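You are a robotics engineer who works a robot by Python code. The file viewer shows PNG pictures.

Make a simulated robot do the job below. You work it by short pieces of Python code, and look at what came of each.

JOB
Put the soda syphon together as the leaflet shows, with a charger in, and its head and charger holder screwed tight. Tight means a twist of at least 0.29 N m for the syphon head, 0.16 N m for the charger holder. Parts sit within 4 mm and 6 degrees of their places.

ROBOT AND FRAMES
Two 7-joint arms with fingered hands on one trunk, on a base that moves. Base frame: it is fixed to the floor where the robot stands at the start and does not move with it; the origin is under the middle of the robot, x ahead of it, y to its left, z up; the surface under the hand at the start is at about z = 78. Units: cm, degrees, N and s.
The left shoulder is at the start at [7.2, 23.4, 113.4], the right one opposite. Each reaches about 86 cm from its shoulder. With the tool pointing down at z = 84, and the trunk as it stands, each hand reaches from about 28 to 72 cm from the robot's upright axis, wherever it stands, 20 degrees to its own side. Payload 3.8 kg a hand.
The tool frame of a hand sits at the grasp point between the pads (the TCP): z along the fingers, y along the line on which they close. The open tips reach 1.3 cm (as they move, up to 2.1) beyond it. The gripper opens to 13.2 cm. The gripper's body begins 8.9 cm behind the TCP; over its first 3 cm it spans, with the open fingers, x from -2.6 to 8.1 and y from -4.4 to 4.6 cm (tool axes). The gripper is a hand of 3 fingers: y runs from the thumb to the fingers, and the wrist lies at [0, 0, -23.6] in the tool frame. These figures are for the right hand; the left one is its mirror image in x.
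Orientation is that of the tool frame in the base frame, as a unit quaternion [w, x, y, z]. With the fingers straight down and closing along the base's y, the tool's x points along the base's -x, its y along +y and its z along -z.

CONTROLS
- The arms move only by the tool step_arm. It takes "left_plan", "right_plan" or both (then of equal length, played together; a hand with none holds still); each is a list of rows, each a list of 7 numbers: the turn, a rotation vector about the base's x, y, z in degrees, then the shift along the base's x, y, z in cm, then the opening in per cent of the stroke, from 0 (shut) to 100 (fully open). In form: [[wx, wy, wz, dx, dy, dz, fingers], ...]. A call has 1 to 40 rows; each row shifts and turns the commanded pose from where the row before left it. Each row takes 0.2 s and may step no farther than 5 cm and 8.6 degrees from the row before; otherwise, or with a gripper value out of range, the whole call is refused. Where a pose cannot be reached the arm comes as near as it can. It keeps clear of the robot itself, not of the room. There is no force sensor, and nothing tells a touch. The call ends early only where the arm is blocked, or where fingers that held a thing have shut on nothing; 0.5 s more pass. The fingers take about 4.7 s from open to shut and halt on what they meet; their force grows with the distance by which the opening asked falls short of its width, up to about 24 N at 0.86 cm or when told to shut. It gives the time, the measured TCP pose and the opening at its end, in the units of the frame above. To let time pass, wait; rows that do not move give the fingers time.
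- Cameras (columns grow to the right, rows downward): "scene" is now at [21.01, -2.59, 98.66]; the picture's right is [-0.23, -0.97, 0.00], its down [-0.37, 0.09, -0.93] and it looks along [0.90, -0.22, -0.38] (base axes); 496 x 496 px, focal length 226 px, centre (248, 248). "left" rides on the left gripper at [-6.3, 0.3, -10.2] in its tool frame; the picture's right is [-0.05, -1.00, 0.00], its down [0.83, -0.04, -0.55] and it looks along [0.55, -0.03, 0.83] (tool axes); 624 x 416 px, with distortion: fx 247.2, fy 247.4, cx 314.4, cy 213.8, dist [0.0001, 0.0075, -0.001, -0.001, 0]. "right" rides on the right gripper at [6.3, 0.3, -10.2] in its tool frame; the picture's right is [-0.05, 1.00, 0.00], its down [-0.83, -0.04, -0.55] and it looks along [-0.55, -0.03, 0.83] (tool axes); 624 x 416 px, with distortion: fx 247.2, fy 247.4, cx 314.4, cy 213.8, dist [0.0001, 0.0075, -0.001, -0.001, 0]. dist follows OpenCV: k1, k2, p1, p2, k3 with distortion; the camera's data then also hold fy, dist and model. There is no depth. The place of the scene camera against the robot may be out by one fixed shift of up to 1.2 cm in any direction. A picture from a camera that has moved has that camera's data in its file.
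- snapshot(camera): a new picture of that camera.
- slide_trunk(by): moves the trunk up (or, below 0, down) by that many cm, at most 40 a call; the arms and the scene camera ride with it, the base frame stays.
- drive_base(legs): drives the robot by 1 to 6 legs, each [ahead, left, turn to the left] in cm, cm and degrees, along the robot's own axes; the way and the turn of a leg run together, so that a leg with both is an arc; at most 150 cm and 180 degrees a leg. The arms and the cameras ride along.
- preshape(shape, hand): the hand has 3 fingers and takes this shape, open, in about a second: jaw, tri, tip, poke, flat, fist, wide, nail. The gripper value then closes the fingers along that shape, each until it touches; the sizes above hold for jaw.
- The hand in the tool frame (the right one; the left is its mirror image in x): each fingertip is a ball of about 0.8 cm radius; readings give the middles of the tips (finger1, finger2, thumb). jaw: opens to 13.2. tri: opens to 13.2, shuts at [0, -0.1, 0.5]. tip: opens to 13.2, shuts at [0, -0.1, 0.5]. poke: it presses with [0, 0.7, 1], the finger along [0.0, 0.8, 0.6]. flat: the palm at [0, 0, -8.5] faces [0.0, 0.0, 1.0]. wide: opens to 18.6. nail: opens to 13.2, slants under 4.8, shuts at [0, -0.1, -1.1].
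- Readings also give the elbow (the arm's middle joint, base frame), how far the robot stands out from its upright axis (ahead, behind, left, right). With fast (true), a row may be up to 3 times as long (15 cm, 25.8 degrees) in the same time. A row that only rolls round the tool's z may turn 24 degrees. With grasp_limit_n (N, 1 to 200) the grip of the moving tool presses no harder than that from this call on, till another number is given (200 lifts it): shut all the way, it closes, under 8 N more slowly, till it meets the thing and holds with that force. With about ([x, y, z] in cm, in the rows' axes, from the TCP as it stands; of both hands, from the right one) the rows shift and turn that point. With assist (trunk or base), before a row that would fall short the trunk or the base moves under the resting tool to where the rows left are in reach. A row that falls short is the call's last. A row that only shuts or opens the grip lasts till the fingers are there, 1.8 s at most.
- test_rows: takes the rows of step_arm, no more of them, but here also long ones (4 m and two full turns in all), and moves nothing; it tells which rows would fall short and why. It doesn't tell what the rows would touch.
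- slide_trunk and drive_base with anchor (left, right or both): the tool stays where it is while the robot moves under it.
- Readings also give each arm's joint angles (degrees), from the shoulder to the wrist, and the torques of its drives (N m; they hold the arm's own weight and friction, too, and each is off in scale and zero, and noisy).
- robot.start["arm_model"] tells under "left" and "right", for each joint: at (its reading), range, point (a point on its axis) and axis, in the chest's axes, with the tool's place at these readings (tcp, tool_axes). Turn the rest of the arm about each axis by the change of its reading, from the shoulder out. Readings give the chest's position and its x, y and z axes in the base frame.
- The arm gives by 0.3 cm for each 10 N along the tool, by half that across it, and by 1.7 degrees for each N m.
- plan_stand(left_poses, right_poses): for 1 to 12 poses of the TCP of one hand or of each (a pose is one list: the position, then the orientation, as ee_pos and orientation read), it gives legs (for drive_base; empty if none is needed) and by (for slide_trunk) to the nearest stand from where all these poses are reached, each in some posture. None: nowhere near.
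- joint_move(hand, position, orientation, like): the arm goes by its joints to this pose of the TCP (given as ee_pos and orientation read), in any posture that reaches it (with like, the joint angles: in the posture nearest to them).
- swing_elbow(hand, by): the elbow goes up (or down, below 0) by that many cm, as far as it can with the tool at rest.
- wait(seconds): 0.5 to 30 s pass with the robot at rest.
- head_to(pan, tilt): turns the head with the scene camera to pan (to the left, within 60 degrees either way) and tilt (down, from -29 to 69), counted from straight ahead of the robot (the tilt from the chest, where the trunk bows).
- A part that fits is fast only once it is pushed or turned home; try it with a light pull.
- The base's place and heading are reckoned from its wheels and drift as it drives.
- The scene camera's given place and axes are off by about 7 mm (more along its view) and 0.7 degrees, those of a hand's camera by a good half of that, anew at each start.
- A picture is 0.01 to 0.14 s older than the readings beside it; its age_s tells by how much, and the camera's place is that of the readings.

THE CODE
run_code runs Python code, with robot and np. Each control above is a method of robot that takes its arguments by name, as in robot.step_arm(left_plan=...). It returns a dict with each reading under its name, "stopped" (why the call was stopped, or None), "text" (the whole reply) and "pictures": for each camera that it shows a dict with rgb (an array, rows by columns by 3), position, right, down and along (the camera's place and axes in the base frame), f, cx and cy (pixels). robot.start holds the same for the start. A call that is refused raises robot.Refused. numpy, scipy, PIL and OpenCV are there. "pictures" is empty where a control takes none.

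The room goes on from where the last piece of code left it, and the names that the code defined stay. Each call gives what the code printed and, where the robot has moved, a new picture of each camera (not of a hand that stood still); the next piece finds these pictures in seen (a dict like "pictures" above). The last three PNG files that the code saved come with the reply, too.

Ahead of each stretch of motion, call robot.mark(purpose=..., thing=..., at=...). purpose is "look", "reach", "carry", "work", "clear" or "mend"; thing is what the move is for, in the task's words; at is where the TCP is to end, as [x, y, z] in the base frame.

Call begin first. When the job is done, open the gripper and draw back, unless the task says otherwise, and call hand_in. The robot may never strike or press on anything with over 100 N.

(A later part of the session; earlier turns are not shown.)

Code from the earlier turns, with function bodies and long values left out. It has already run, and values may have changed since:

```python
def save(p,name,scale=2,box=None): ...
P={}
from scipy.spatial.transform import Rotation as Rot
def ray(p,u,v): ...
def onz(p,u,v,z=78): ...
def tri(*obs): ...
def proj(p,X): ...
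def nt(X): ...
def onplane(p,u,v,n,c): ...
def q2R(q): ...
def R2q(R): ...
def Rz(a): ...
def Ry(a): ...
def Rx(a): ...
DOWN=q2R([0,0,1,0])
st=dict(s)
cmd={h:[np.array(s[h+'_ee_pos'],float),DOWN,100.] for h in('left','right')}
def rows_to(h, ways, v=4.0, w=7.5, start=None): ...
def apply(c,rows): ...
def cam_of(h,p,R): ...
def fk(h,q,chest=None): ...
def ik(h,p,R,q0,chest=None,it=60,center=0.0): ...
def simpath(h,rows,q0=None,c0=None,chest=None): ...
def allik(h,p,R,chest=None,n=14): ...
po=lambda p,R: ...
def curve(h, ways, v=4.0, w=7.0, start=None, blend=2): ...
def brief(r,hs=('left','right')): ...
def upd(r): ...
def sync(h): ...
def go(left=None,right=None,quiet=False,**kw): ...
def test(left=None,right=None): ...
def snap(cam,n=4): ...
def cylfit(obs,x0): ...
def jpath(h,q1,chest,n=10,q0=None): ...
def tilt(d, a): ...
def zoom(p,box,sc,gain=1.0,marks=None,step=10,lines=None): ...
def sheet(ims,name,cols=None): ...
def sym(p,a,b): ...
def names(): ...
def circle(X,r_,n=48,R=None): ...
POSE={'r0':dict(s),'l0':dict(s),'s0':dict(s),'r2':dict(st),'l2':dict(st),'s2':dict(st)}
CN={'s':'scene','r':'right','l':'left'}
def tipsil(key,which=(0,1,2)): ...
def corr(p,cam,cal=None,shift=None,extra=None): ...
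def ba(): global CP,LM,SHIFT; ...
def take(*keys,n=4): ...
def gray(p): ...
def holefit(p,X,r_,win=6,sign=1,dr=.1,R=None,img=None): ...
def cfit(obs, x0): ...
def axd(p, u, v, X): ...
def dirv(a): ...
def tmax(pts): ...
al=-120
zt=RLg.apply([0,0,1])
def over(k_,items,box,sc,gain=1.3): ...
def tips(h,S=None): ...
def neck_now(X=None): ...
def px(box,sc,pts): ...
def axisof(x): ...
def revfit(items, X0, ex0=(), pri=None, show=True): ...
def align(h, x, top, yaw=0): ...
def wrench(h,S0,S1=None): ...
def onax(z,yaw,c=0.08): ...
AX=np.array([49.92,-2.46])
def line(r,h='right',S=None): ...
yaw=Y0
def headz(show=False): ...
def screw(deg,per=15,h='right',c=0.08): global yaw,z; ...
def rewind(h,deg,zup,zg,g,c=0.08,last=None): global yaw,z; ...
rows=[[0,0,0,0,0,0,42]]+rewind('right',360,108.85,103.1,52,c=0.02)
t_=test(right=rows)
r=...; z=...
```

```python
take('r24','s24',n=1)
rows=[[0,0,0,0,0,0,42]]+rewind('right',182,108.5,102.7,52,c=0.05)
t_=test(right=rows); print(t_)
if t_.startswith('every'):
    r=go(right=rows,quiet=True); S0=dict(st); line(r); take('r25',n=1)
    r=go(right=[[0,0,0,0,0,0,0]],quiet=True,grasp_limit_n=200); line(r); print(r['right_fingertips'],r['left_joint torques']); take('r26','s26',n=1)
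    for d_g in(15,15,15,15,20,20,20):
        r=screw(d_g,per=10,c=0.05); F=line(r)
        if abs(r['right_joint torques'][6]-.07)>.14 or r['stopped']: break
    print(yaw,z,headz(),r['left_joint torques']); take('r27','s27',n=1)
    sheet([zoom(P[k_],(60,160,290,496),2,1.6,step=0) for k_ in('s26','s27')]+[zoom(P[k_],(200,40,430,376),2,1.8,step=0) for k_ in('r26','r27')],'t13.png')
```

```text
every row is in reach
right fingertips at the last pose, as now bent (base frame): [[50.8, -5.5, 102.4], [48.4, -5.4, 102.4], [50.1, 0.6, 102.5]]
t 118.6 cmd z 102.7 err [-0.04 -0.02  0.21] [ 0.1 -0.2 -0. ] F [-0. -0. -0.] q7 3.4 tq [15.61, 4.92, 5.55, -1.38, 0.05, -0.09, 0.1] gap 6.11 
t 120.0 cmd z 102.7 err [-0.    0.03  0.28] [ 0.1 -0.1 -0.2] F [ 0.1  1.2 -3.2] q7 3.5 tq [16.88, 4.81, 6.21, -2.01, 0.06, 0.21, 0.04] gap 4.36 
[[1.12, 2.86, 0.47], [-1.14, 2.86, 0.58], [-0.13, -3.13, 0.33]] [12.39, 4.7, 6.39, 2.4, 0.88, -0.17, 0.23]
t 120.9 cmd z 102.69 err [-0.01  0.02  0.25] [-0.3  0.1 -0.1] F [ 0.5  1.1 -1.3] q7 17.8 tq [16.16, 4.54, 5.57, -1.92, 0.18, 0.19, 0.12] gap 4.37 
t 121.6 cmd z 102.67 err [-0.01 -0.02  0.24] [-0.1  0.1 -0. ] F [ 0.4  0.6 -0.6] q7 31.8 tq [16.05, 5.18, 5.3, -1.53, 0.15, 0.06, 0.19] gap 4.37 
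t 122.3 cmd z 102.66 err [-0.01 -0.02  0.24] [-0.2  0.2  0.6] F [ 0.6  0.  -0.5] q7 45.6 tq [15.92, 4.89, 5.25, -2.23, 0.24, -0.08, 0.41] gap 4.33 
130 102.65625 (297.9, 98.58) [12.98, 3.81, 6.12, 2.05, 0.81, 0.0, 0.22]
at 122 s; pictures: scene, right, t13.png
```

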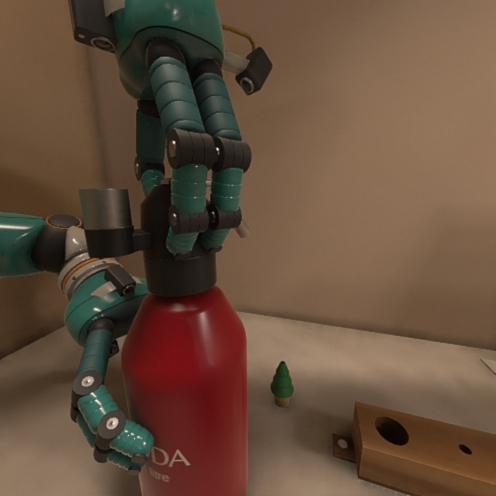

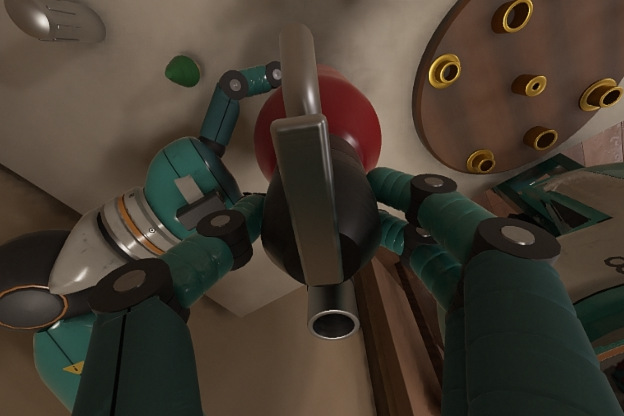

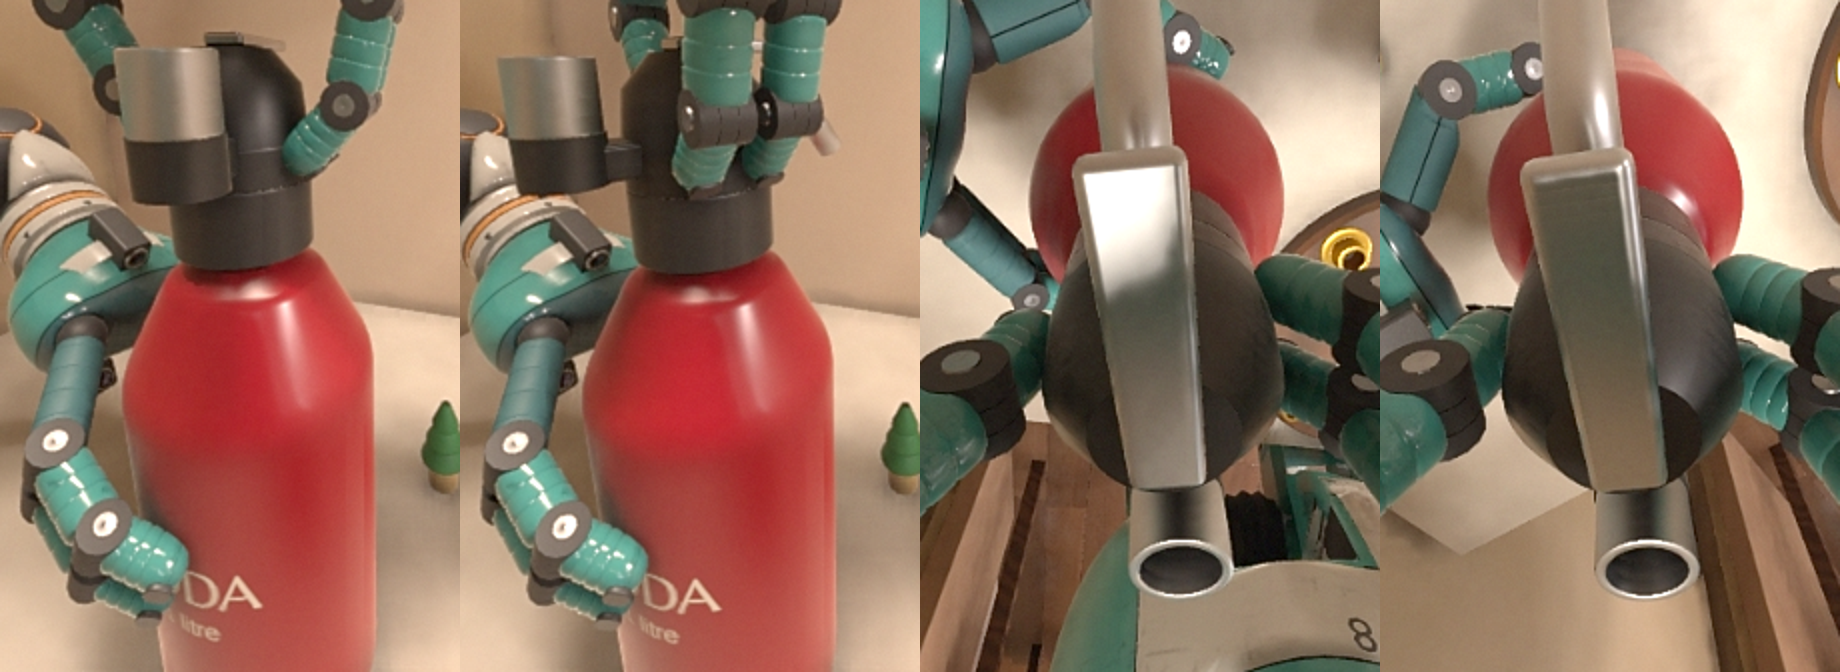

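```python
r=screw(9,per=5,c=0.05); F=line(r)
if r['right_joint torques'][6]<0.52:
    r=screw(5,per=5,c=0.05); F=line(r)
print(yaw,z,headz(),r['left_joint torques']); take('r28','s28',n=1)
sheet([zoom(P[k_],(60,160,290,496),2,1.6,step=0) for k_ in('s27','s28')]+[zoom(P[k_],(200,40,430,376),2,1.8,step=0) for k_ in('r27','r28')],'t14.png')
```

```text
t 123.0 cmd z 102.65 err [0.1  0.02 0.21] [0.  0.3 0.8] F [-0.5 -0.9 -0.9] q7 54.0 tq [15.62, 5.59, 5.78, -2.53, -0.01, -0.33, 0.65] gap 4.33 
121 102.6475 (297.9, 98.57) [12.83, 4.11, 5.83, 2.1, 1.04, -0.3, 0.35]
at 123 s; pictures: scene, right, t14.png
```

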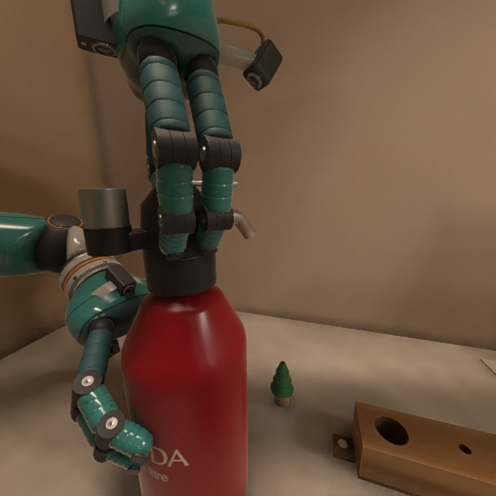

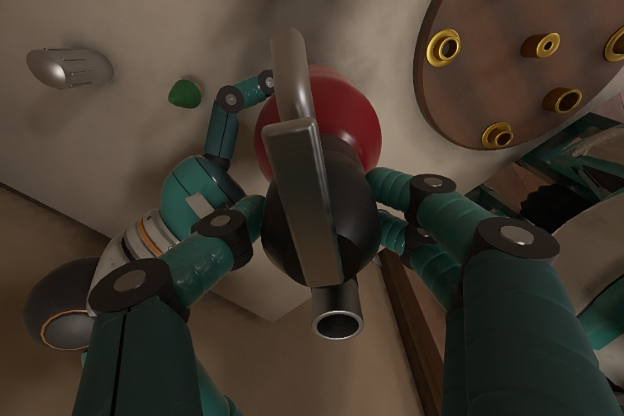

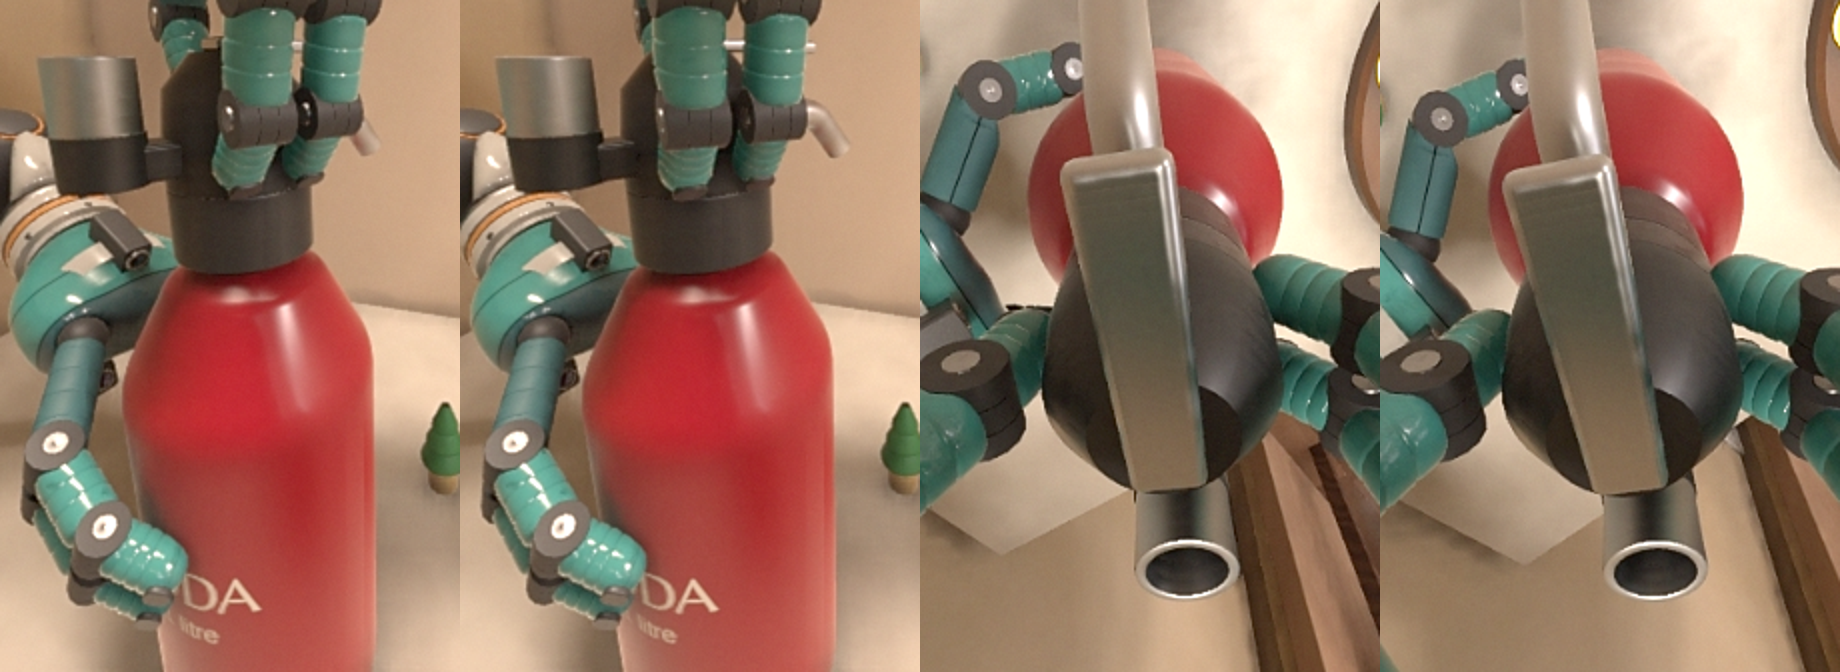

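```python
CG=np.array([48.6,-33.33,85.0]); RC=cmd['right'][1]; p0=cmd['right'][0]
pC=np.array([CG[0],CG[1],84.1])-RC.apply([0,.25,0])
rel=[[0,0,0,0,0,0,44]]
c1=apply(cmd['right'],rel)
rowsR=rel+curve('right',[(p0+[0,0,7.5],None,52),(p0+[0,-12,6.5],None,45),(pC+[0,3,13],None,35),(pC+[0,0,7],None,32),(pC+[0,0,4],None,32)],v=2.6,start=c1)
t_=test(right=rowsR); print(t_)
o=simpath('right',rowsR+[[0,0,0,0,0,-4,30]]); print([x[2][3].round().tolist() for x in o[::4]],o[-1][2][3],o[-1][0])
if t_.startswith('every') and o[-1][2][3][2]>114:
    robot.mark(purpose="clear",thing="syphon head",at=[*map(float,p0+[0,0,7])])
    r=go(right=rel,quiet=True); print(r['right_joint torques'])
    robot.mark(purpose="reach",thing="charger",at=[*map(float,pC)])
    r=go(right=rowsR[1:]); take('r29','s29',n=2)
    sheet([zoom(P['s29'],(60,160,290,320),4,1.6),over('r29',[tips('right'),circle(CG-[0,0,.9],.9,12),circle([*CG[:2],82.05],.9,12)],(250,110,390,240),6)],'t15.png')
```

```text
every row is in reach
right fingertips at the last pose, as now bent (base frame): [[47.0, -35.7, 87.8], [45.6, -33.8, 87.8], [51.4, -31.7, 87.9]]
[[45.0, -31.0, 132.0], [44.0, -33.0, 134.0], [42.0, -42.0, 134.0], [39.0, -49.0, 131.0], [35.0, -55.0, 128.0], [35.0, -57.0, 125.0]] [ 36.02 -56.   122.27] [  96.93   76.99 -102.88  123.81  -95.91   61.35   36.17]
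[15.91, 4.77, 5.41, -1.8, 0.02, -0.03, 0.09]
right err [ 0.04 -0.12  0.23] [-0.11 -0.2  -0.08]
t 128.6 stopped None chest [11.38, -7.59, 116.24] base [10.98, -7.43, 0.1]
right [48.85, -33.32, 88.33] [120.9   0.2  -0.1] gap 4.3 q [101.1, 80.0, -100.5, 125.8, -90.6, 65.6, 34.5] tq [11.54, 3.02, 4.86, 0.23, -0.06, -0.12, 0.07] elb [34.84, -56.64, 124.13]
  * right joints allow a turn about the tool's z of [130.0, -200.0]
at 129 s; pictures: scene, right, t15.png
```

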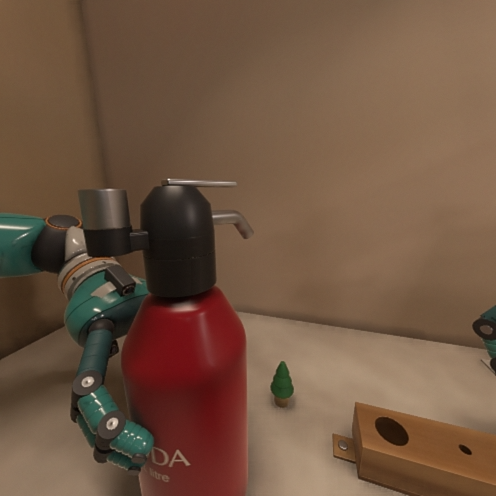

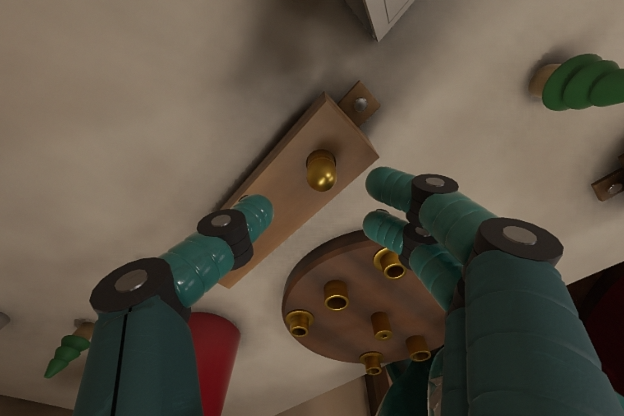

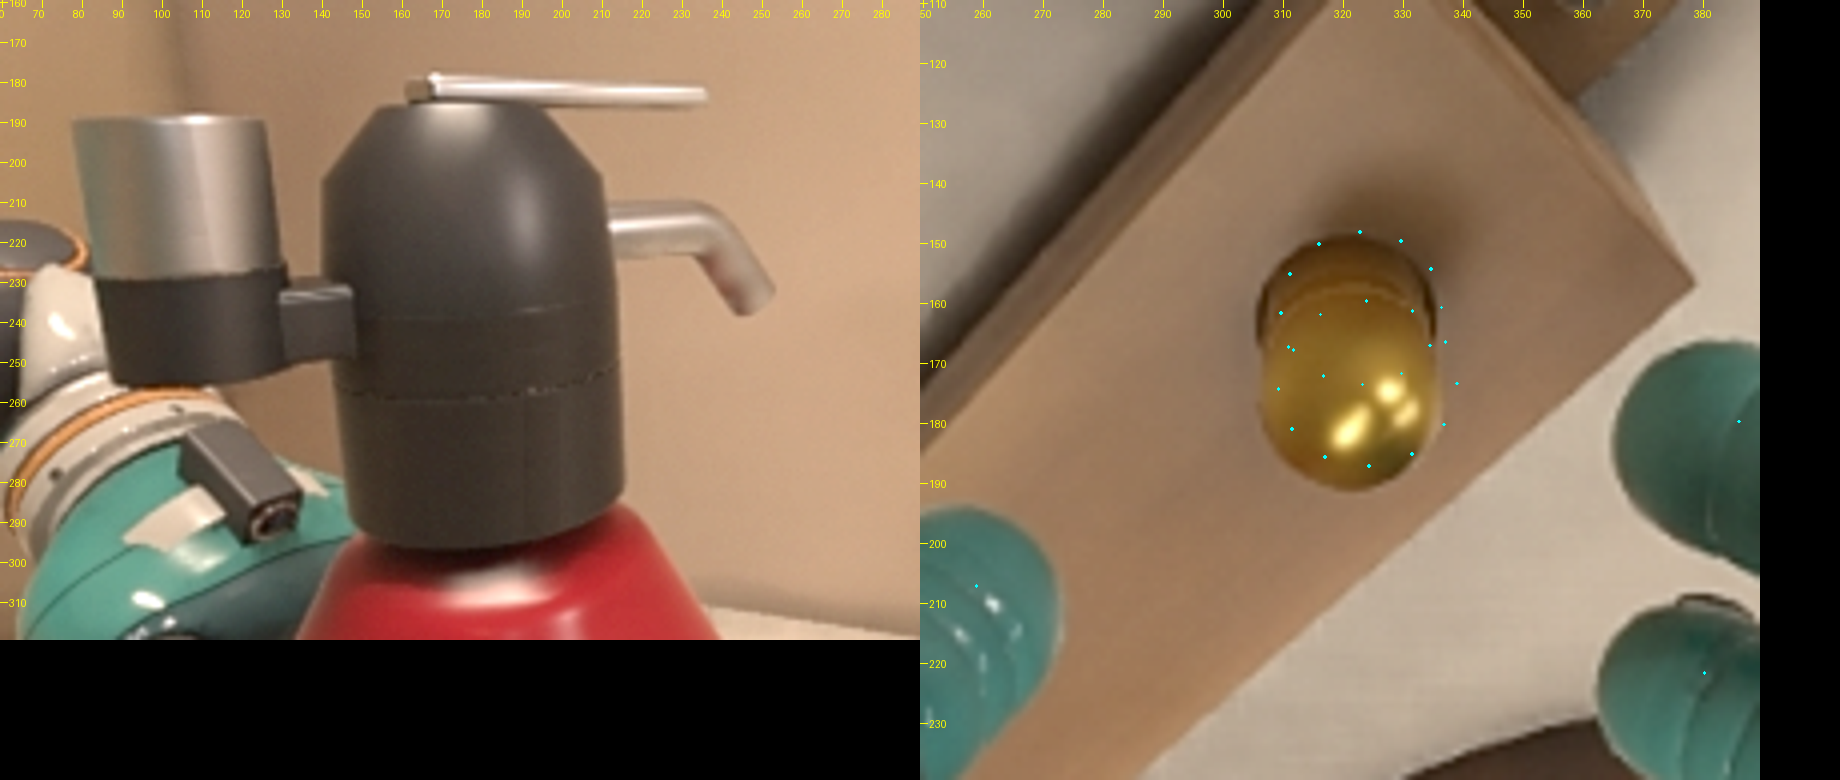

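```python
TC={}
for h in('right','left'):
    A=[]
    for k_ in POSE:
        if CN[k_[0]]==h:
            S=POSE[k_];Ri=q2R(S[h+'_orientation']).inv();p=P[k_]
            A.append([Ri.apply(p['position']-np.array(S[h+'_ee_pos']))]+[Ri.apply(p[a]) for a in('right','down','along')])
    A=np.array(A); TC[h]=A.mean(0); print(h,len(A),A.mean(0)[0],A.std(0)[0])
def toolcam(k_,pose=None):
    h=CN[k_[0]]; c=dict(P[k_]); p,R=pose[:2] if pose else (np.zeros(3),Rot.identity())
    c['position']=p+R.apply(TC[h][0]); c['right'],c['down'],c['along']=R.apply(TC[h][1:]); return corr(c,h)
ct=toolcam('r29'); a=onz(ct,321.3,176.3,88.25-84.1); b=onz(ct,320.6,162.3,88.25-82.05); print(a,b)
off=(a+b)/2-[0,.28,0]; off[2]=0
pC=cmd['right'][0]+RC.apply(np.clip(off,-.3,.3)); pC[2]=83.95
r=go(right=curve('right',[(pC,RC,24)],v=0.9,blend=1)+[[0,0,0,0,0,0,0]],grasp_limit_n=10); print(r['right_fingertips'])
take('r30',n=1)
zoom(P['r30'],(240,130,400,280),6,1.4).save('t16.png')
```

```text
right 28 [  6.34   0.35 -10.19] [0.09 0.09 0.1 ]
left 6 [ -6.27   0.34 -10.21] [0.08 0.09 0.08]
[-0.08  0.2   4.15] [-0.02  0.2   6.2 ]
right err [-0.12 -0.1   0.04] [-0.11 -0.2  -0.08]
t 131.7 stopped None chest [11.38, -7.59, 116.24] base [10.98, -7.43, 0.1]
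right [48.74, -33.22, 83.99] [120.9   0.2  -0.1] gap 0.98 q [95.8, 76.6, -101.9, 123.7, -96.5, 61.8, 36.6] tq [12.36, 3.48, 5.31, 0.07, -0.05, -0.1, 0.06] elb [35.9, -55.86, 122.15]
  * right joints allow a turn about the tool's z of [130.0, -210.0]
[[1.17, 1.1, 0.5], [-1.14, 1.24, 0.53], [0.04, -1.33, 0.32]]
at 132 s; pictures: scene, right, t16.png
```

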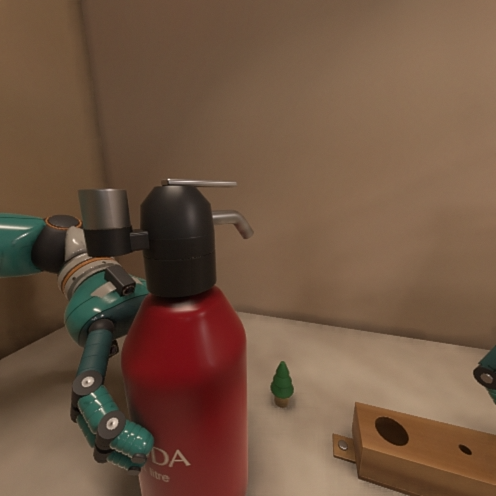

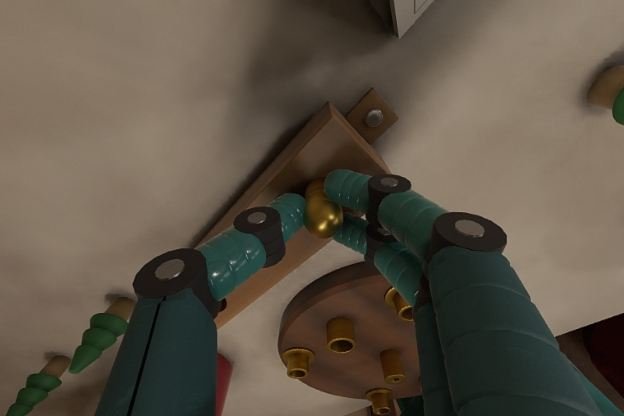

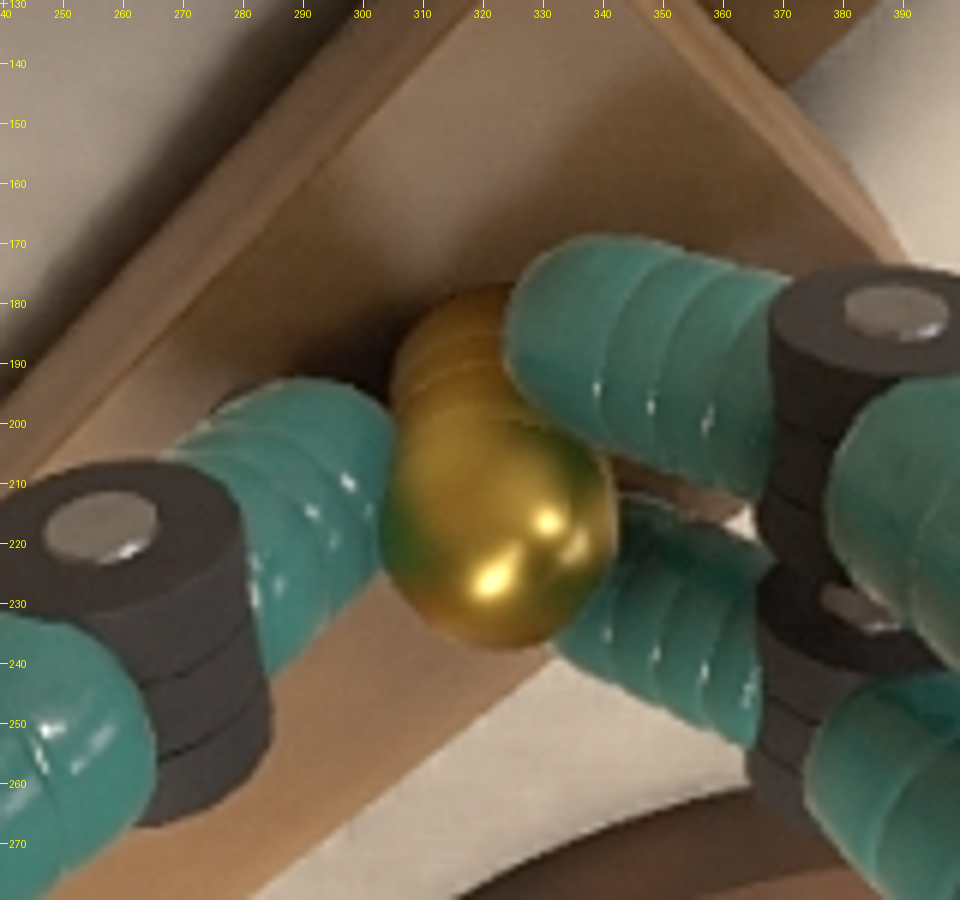

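```python
IN,e_=tri((CP['r28'],*holefit(CP['r28'],onz(CP['r28'],338,324,105.55),.96,win=3)),(CP['s29'],101.5,188.7)); print(IN,e_,np.linalg.norm(IN[:2]-AX))
pT=np.array([IN[0],IN[1],111.8])-RC.apply([0,.25,0]); p0=cmd['right'][0]
rows1=rows_to('right',[(p0+[0,0,1.6],None,0,2),(p0+[0,0,4.4],None,0,2)],v=1.5)
rowsR=rows1+curve('right',[(p0+[0,2,13],None,0),([49,-17,112],None,0),([48,-8,114],None,0),(pT+[0,-1,1.9],None,0),(pT,None,0)],v=2.6,start=apply(cmd['right'],rows1))
t_=test(right=rowsR); print(t_)
if t_.startswith('every') and np.linalg.norm(IN-[47.2,.9,105.5])<1:
    robot.mark(purpose="carry",thing="charger",at=[*map(float,pT)])
    r=go(right=rowsR); take('r31','s31',n=2); print(r['right_fingertips'])
    sheet([zoom(P['s31'],(50,55,160,235),6,1.4),zoom(P['r31'],(265,110,385,245),8,1.6)],'t17.png')
```

```text
[ 47.11   0.93 105.77] [0.04, 0.04] 4.40553970916842
every row is in reach
right fingertips at the last pose, as now bent (base frame): [[47.0, -0.6, 111.5], [45.6, 1.4, 111.5], [48.4, 1.7, 111.7]]
right err [-0.01 -0.01 -0.01] [-0.11 -0.2  -0.08]
t 137.2 stopped None chest [11.42, -7.59, 116.19] base [10.98, -7.43, 0.1]
right [47.31, 1.05, 111.79] [120.9   0.2  -0.1] gap 1.0 q [134.8, 30.3, -83.7, 89.8, -56.9, 85.8, 55.0] tq [14.42, 5.97, 5.48, -3.02, -0.05, -0.12, 0.08] elb [42.76, -28.37, 136.18]
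  * right joints allow a turn about the tool's z of [150.0, -230.0]
[[1.17, 1.1, 0.5], [-1.12, 1.12, 0.47], [0.04, -1.33, 0.32]]
at 137 s; pictures: scene, right, t17.png
```

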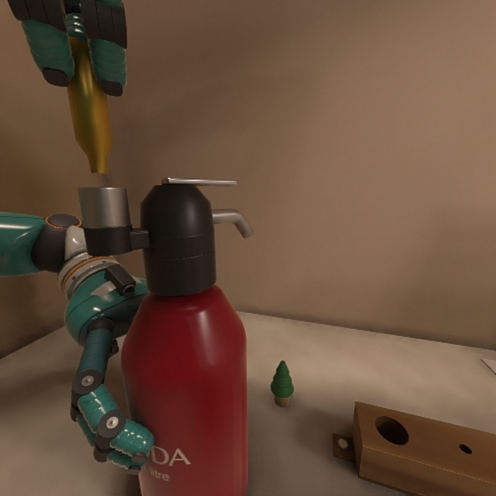

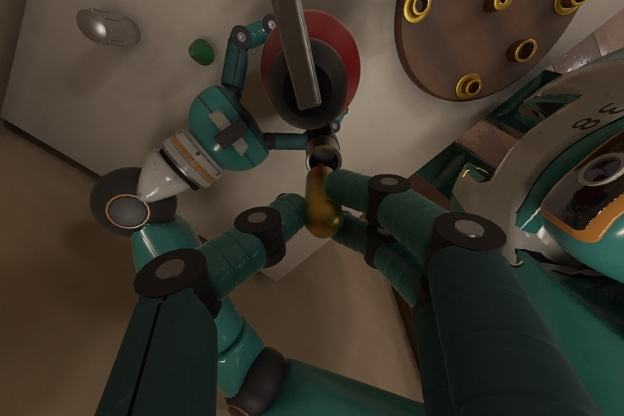

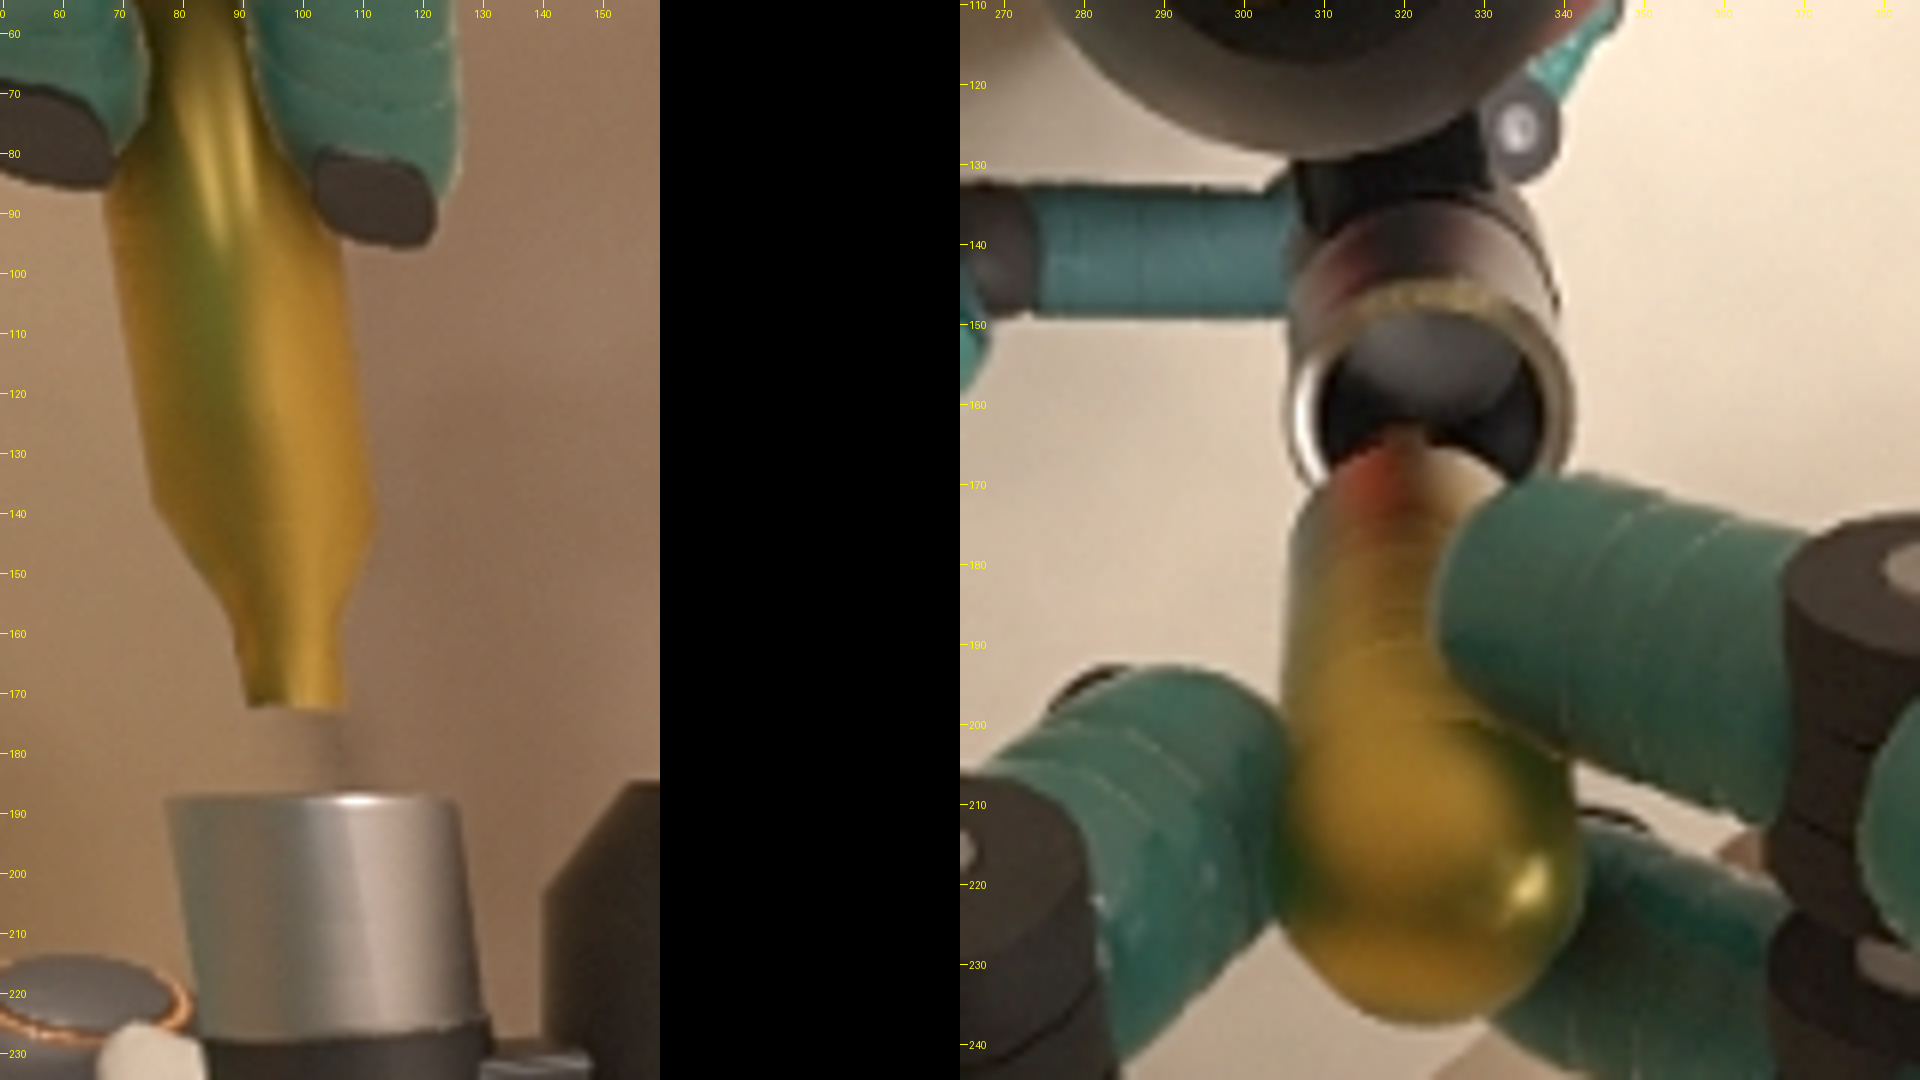

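```python
c_,d_=CP['s31'],toolcam('r31',cmd['right']); bS=(50,55); bR=(265-120,110)
x=revfit([(c_,'sil',0,lambda e:e[0],px(bS,6,[(106,220),(149,480),(343,260),(373,490)])),(d_,'sil',0,lambda e:e[0],px(bR,8,[(1288,570),(1281,690),(1272,850),(1584,850)])),(c_,'cir',5.6,.38,px(bS,6,[(295,711)]))],[47.1,.9,112],(0.9,))
xi=revfit([(c_,'sil',0,lambda e:e[0],px(bS,6,[(169,820),(203,1030),(457,820),(483,1010)])),(d_,'cir',0,lambda e:e[0],px(bR,8,[(1288,418),(1575,410),(1430,277)])),(d_,'cir',0,lambda e:e[1],px(bR,8,[(1317,420),(1547,415),(1430,309)])),(c_,'cir',0,1.2,px(bS,6,[(310,792)]))],[47.1,.9,105.6],(1.2,.95),pri=lambda x:x[3:5]*100)
print('shoulder',x[:3]-4*axisof(x),'tip',x[:3]-5.6*axisof(x),axd(c_,101,186.5,xi),axd(c_,98.7,173,x))
```

```text
top [ 47.21   0.93 112.11] lean deg [ 0.08 -0.44] extra [0.87]
  res [[0.0, 0.0, 0.0, 0.0], [0.0, -0.0, -0.01, -0.01], [0.0]]
top [ 47.01   0.81 105.74] lean deg [ 0. -0.] extra [1.19 0.95]
  res [[-0.02, 0.01, -0.0, 0.0], [-0.0, -0.0, 0.01], [0.0, 0.01, -0.01], [-0.0], [0.0, -0.0]]
shoulder [ 47.2    0.96 108.11] tip [ 47.2    0.97 106.51] (0.04, 105.77) (0.07, 106.53)
at 137 s; pictures: none, as the robot has not moved
```

```python
IN=xi[:3].copy(); S0=dict(st); p0=cmd['right'][0]+[-.19,-.15,0]
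robot.mark(purpose="carry",thing="charger",at=[*map(float,p0-[0,0,3.2])])
dz=2.95
r=go(right=rows_to('right',[(p0-[0,0,.6],None,0),(p0-[0,0,dz],None,0)],v=0.4),quiet=True); F=line(r)
while F[2]<2.5 and dz<3.6:
    dz+=0.25; r=go(right=rows_to('right',[(p0-[0,0,dz],None,0)]),quiet=True); F=line(r)
take('r32','s32',n=1)
sheet([zoom(P['s32'],(50,75,160,255),5,1.4),zoom(P['r32'],(265,130,385,255),7,1.6)],'t18.png')
```

```text
t 139.2 cmd z 108.85 err [-0.02 -0.01  0.09] [-0.1 -0.2 -0.1] F [0.2 0.1 1. ] q7 56.3 tq [14.31, 5.19, 5.18, -2.91, -0.02, -0.08, 0.04] gap 1.0 
t 139.7 cmd z 108.6 err [ 0.08 -0.07  0.14] [-0.1 -0.2 -0.1] F [0.3 0.5 0.8] q7 56.4 tq [14.54, 5.34, 5.12, -2.71, 0.01, 0.0, 0.07] gap 1.01 
t 140.2 cmd z 108.35 err [ 0.01 -0.01  0.54] [-0.1 -0.2 -0.1] F [0.  0.1 6.4] q7 56.5 tq [12.5, 4.07, 3.72, -1.91, -0.05, -0.08, 0.05] gap 1.03
at 140 s; pictures: scene, right, t18.png
```

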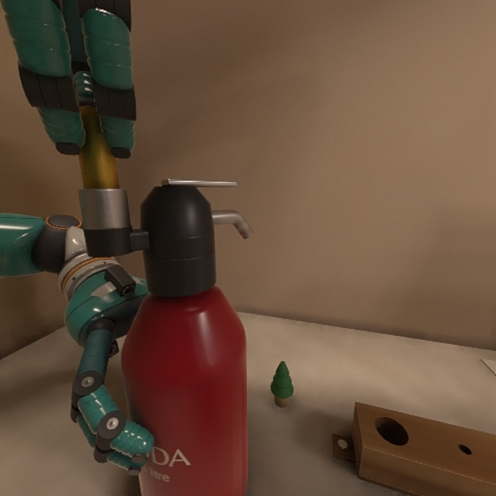

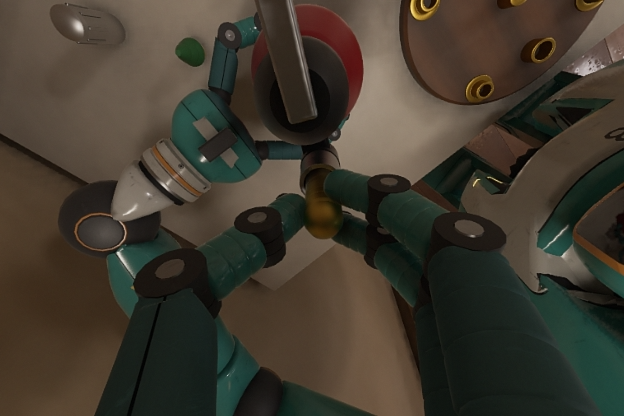

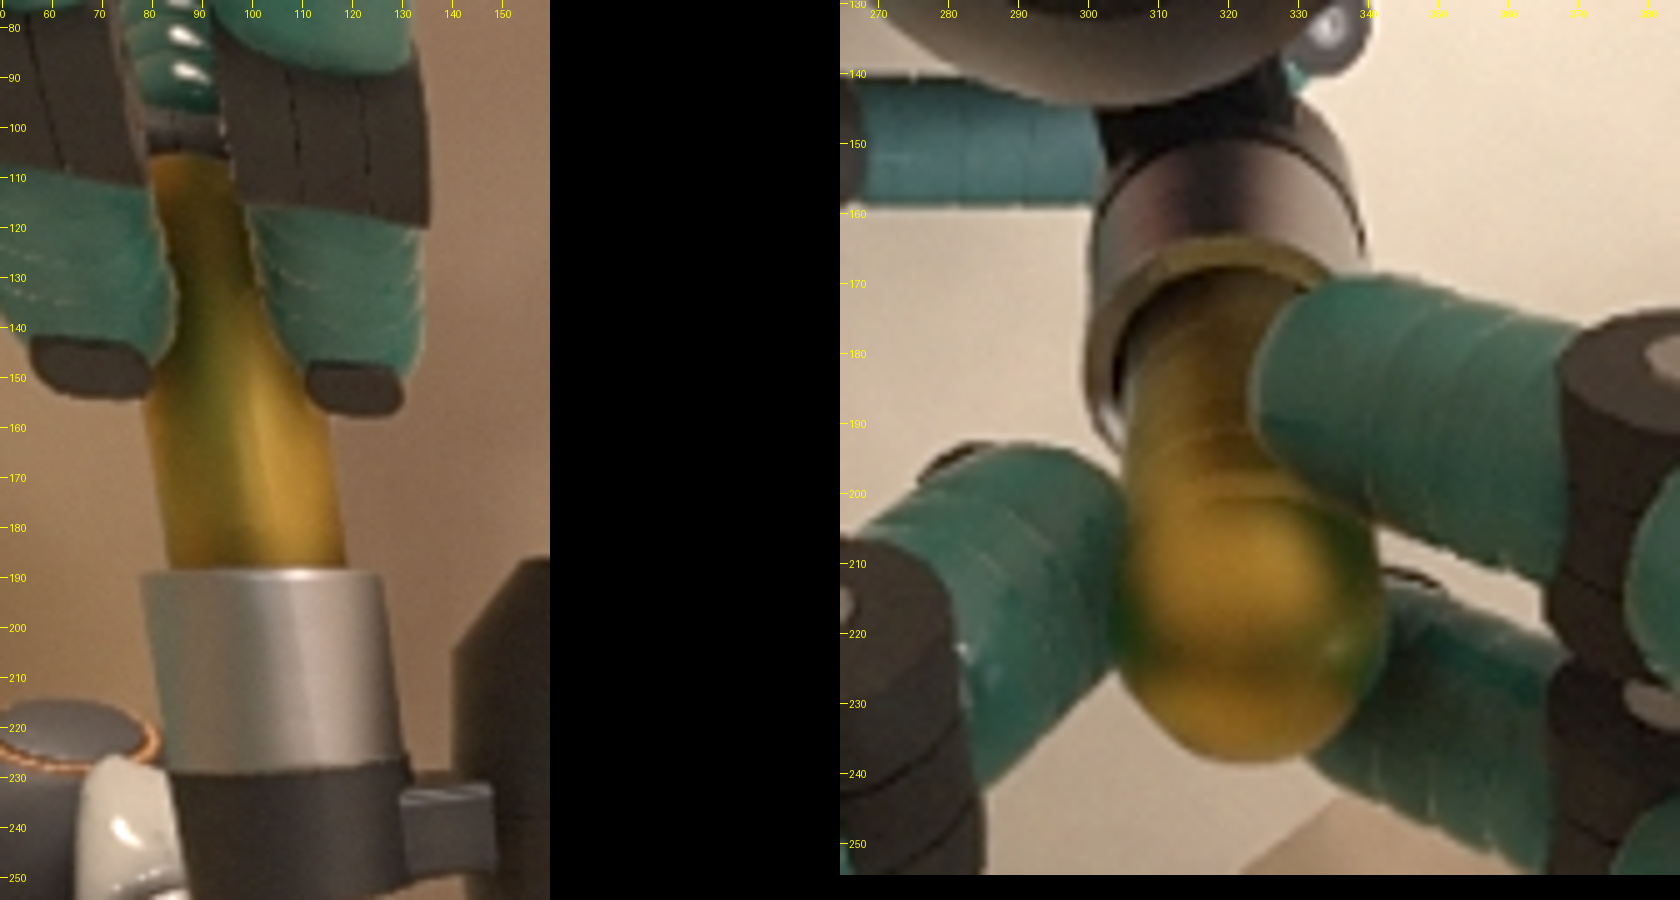

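```python
HO=np.array([74.4,6.15,85.0])
sheet([over(k_,[circle([*HO[:2],78.05],1.55,12),circle([*HO[:2],84.3],1.55,12)],tuple(int(v) for v in np.r_[proj(CP[k_],HO-[0,0,3])-55,proj(CP[k_],HO-[0,0,3])+55]),6,1.6) for k_ in('r28','l2','l4')],'t19.png')
alR=110; RRg=tilt(dirv(alR),62)*Rz(alR)*DOWN; ztR=RRg.apply([0,0,1]); pRg=np.array([AX[0],AX[1],89.5])-0.2*ztR
pr=cmd['right'][0]; pl=cmd['left'][0]
cR=[pr+[0,0,.2],cmd['right'][1],28]; cL=[pl,cmd['left'][1],97]
rowsR=curve('right',[(pr+[0,0,5],None,35),(pr+[3,-9,5],tilt(dirv(alR),12)*Rz(118)*DOWN,60),([54.5,-16,106],tilt(dirv(alR),38)*Rz(113)*DOWN,90),(pRg-10*ztR,RRg,100),(pRg,RRg,100)],v=2.3,w=5,start=cR)
RHo=Rz(120)*DOWN
rowsL=curve('left',[(pl-8*zt,None,97),([64,9,97],tilt(dirv(al),30)*Rz(85)*DOWN,70),(HO+[-1,0,9],RHo,52),(HO+[0,0,4],RHo,50)],v=2,w=5.5,start=cL)
print(len(rowsR),len(rowsL),test(left=[[0,0,0,0,0,0,97]]+rowsL+[[0,0,0,0,0,-6,40]],right=[[0,0,0,0,0,.2,28]]+rowsR))
oL=simpath('left',rowsL); oR=simpath('right',rowsR)
print('left elbow t max',max(tmax(o[2]) for o in oL),oL[-1][0],oL[-1][2][3]); print([o[2][3].round().tolist() for o in oR[::4]],oR[-1][0],oR[-1][2][3])
for i in range(0,max(len(rowsR),len(rowsL)),2): print(i,apply(cL,rowsL[:i+1])[0].round(),apply(cR,rowsR[:i+1])[0].round())
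```

```text
24 25 every row is in reach
left fingertips at the last pose, as now bent (base frame): [[69.2, 4.5, 82.4], [70.3, 2.4, 82.4], [79.0, 8.8, 82.5]]
right fingertips at the last pose, as now bent (base frame): [[48.9, -3.2, 88.5], [48.6, -2.1, 90.6], [51.1, -2.0, 89.7]]
left elbow t max 46.498015854521306 [ 98.6   31.97 -84.2   44.72 -82.    81.48  62.65] [ 47.98  19.6  116.65]
[[43.0, -29.0, 135.0], [43.0, -34.0, 136.0], [42.0, -45.0, 131.0], [40.0, -52.0, 124.0], [40.0, -52.0, 116.0], [42.0, -49.0, 111.0]] [ 77.26  49.01 -78.88  96.93 -39.39  42.6    7.52] [ 42.85 -47.06 109.17]
0 [50. -2. 89.] [ 47.   1. 109.]
2 [52.  1. 90.] [ 47.   0. 112.]
4 [54.  3. 92.] [ 48.  -3. 113.]
6 [56.  5. 93.] [ 50.  -7. 113.]
8 [59.  6. 95.] [ 51. -10. 111.]
10 [62.  8. 96.] [ 53. -13. 108.]
12 [64.  9. 97.] [ 54. -15. 105.]
14 [66.  8. 96.] [ 54. -14. 102.]
16 [69.  8. 96.] [ 53. -12.  97.]
18 [71.  7. 95.] [ 53. -10.  94.]
20 [73.  6. 94.] [51. -6. 92.]
22 [74.  6. 91.] [50. -3. 90.]
24 [74.  6. 89.] [50. -3. 90.]
at 140 s; pictures: scene, t19.png
```

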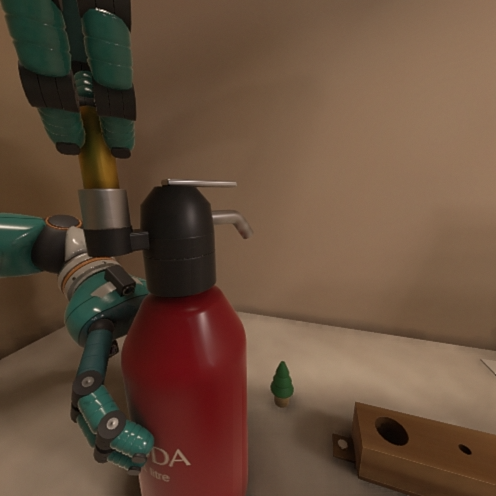

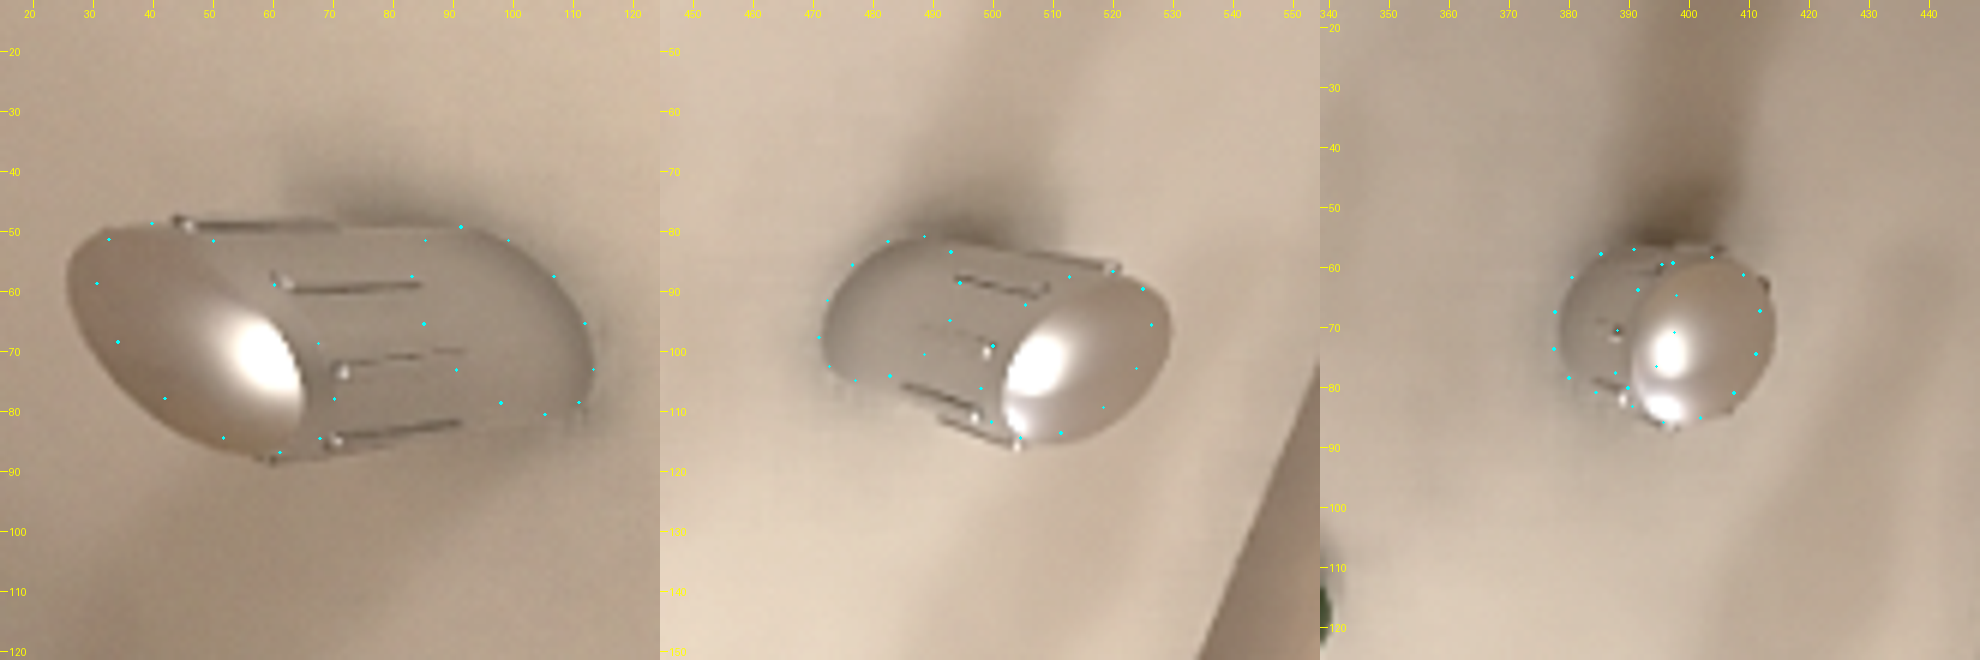

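```python
HO=np.array([74.48,6.12,85.0])
robot.mark(purpose="clear",thing="charger and syphon bottle",at=[*map(float,pr+[0,0,.2])])
r=go(left=[[0,0,0,0,0,0,0],[0,0,0,0,0,0,97]],right=[[0,0,0,0,0,.2,0],[0,0,0,0,0,0,28]]); take('s33',n=1)
if r['left_finger_gap']>12 and r['right_finger_gap']>3:
    rowsL=curve('left',[(pl-8*zt,None,97),([64,9,97],tilt(dirv(al),30)*Rz(85)*DOWN,70),(HO+[-1,0,8],RHo,50),(HO+[0,0,2.5],RHo,46)],v=2,w=5.5)
    robot.mark(purpose="reach",thing="charger holder (left hand) and syphon bottle (right hand)",at=[74.5,6.1,83.3])
    r=go(left=rowsL,right=rowsR); take('s34','l34','r34',n=1)
```

```text
left err [-0.14 -0.   -0.17] [0.12 0.04 0.16]
right err [-0.05  0.06  0.2 ] [-0.11 -0.2  -0.08]
t 141.8 stopped None chest [11.39, -7.59, 116.23] base [10.98, -7.43, 0.1]
left [49.82, -2.37, 88.27] [60.4 62.9  0.2] gap 12.8 q [61.7, 52.3, -58.4, 89.4, -47.1, 70.8, 0.5] tq [12.8, 4.05, 6.75, 2.66, 1.16, -0.09, 0.17] elb [38.54, 35.71, 104.71]
right [47.08, 0.97, 108.75] [120.9   0.2  -0.1] gap 3.77 q [133.2, 30.1, -86.3, 93.3, -58.6, 81.4, 56.4] tq [14.64, 5.75, 5.21, -2.62, 0.0, -0.05, 0.04] elb [43.16, -28.54, 135.37]
  * left joints allow a turn about the tool's z of [180.0, -230.0]
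  * right joints allow a turn about the tool's z of [150.0, -230.0]
left err [-0.04  0.14 -0.12] [-0.06 -0.1   0.1 ]
right err [-0.19 -0.09  0.3 ] [-0.46 -0.28 -0.07]
t 147.3 stopped None chest [11.39, -7.58, 116.23] base [10.98, -7.43, 0.1]
left [74.44, 6.26, 87.38] [120.1   0.1  -0.1] gap 6.05 q [96.8, 31.3, -83.4, 44.1, -83.5, 80.4, 62.4] tq [19.1, 3.12, 4.19, 0.26, 0.22, -0.01, 0.08] elb [48.15, 19.45, 115.58]
right [49.79, -2.72, 89.89] [110.1 -61.5  -0.2] gap 13.2 q [77.7, 49.3, -78.7, 97.5, -40.1, 42.5, 8.6] tq [15.53, 4.0, 6.39, 1.34, 0.54, -0.12, 0.09] elb [42.76, -47.06, 109.74]
  * left joints allow a turn about the tool's z of [230.0, -110.0]
  * right joints allow a turn about the tool's z of [230.0, -200.0]
at 147 s; pictures: scene, right, left
```

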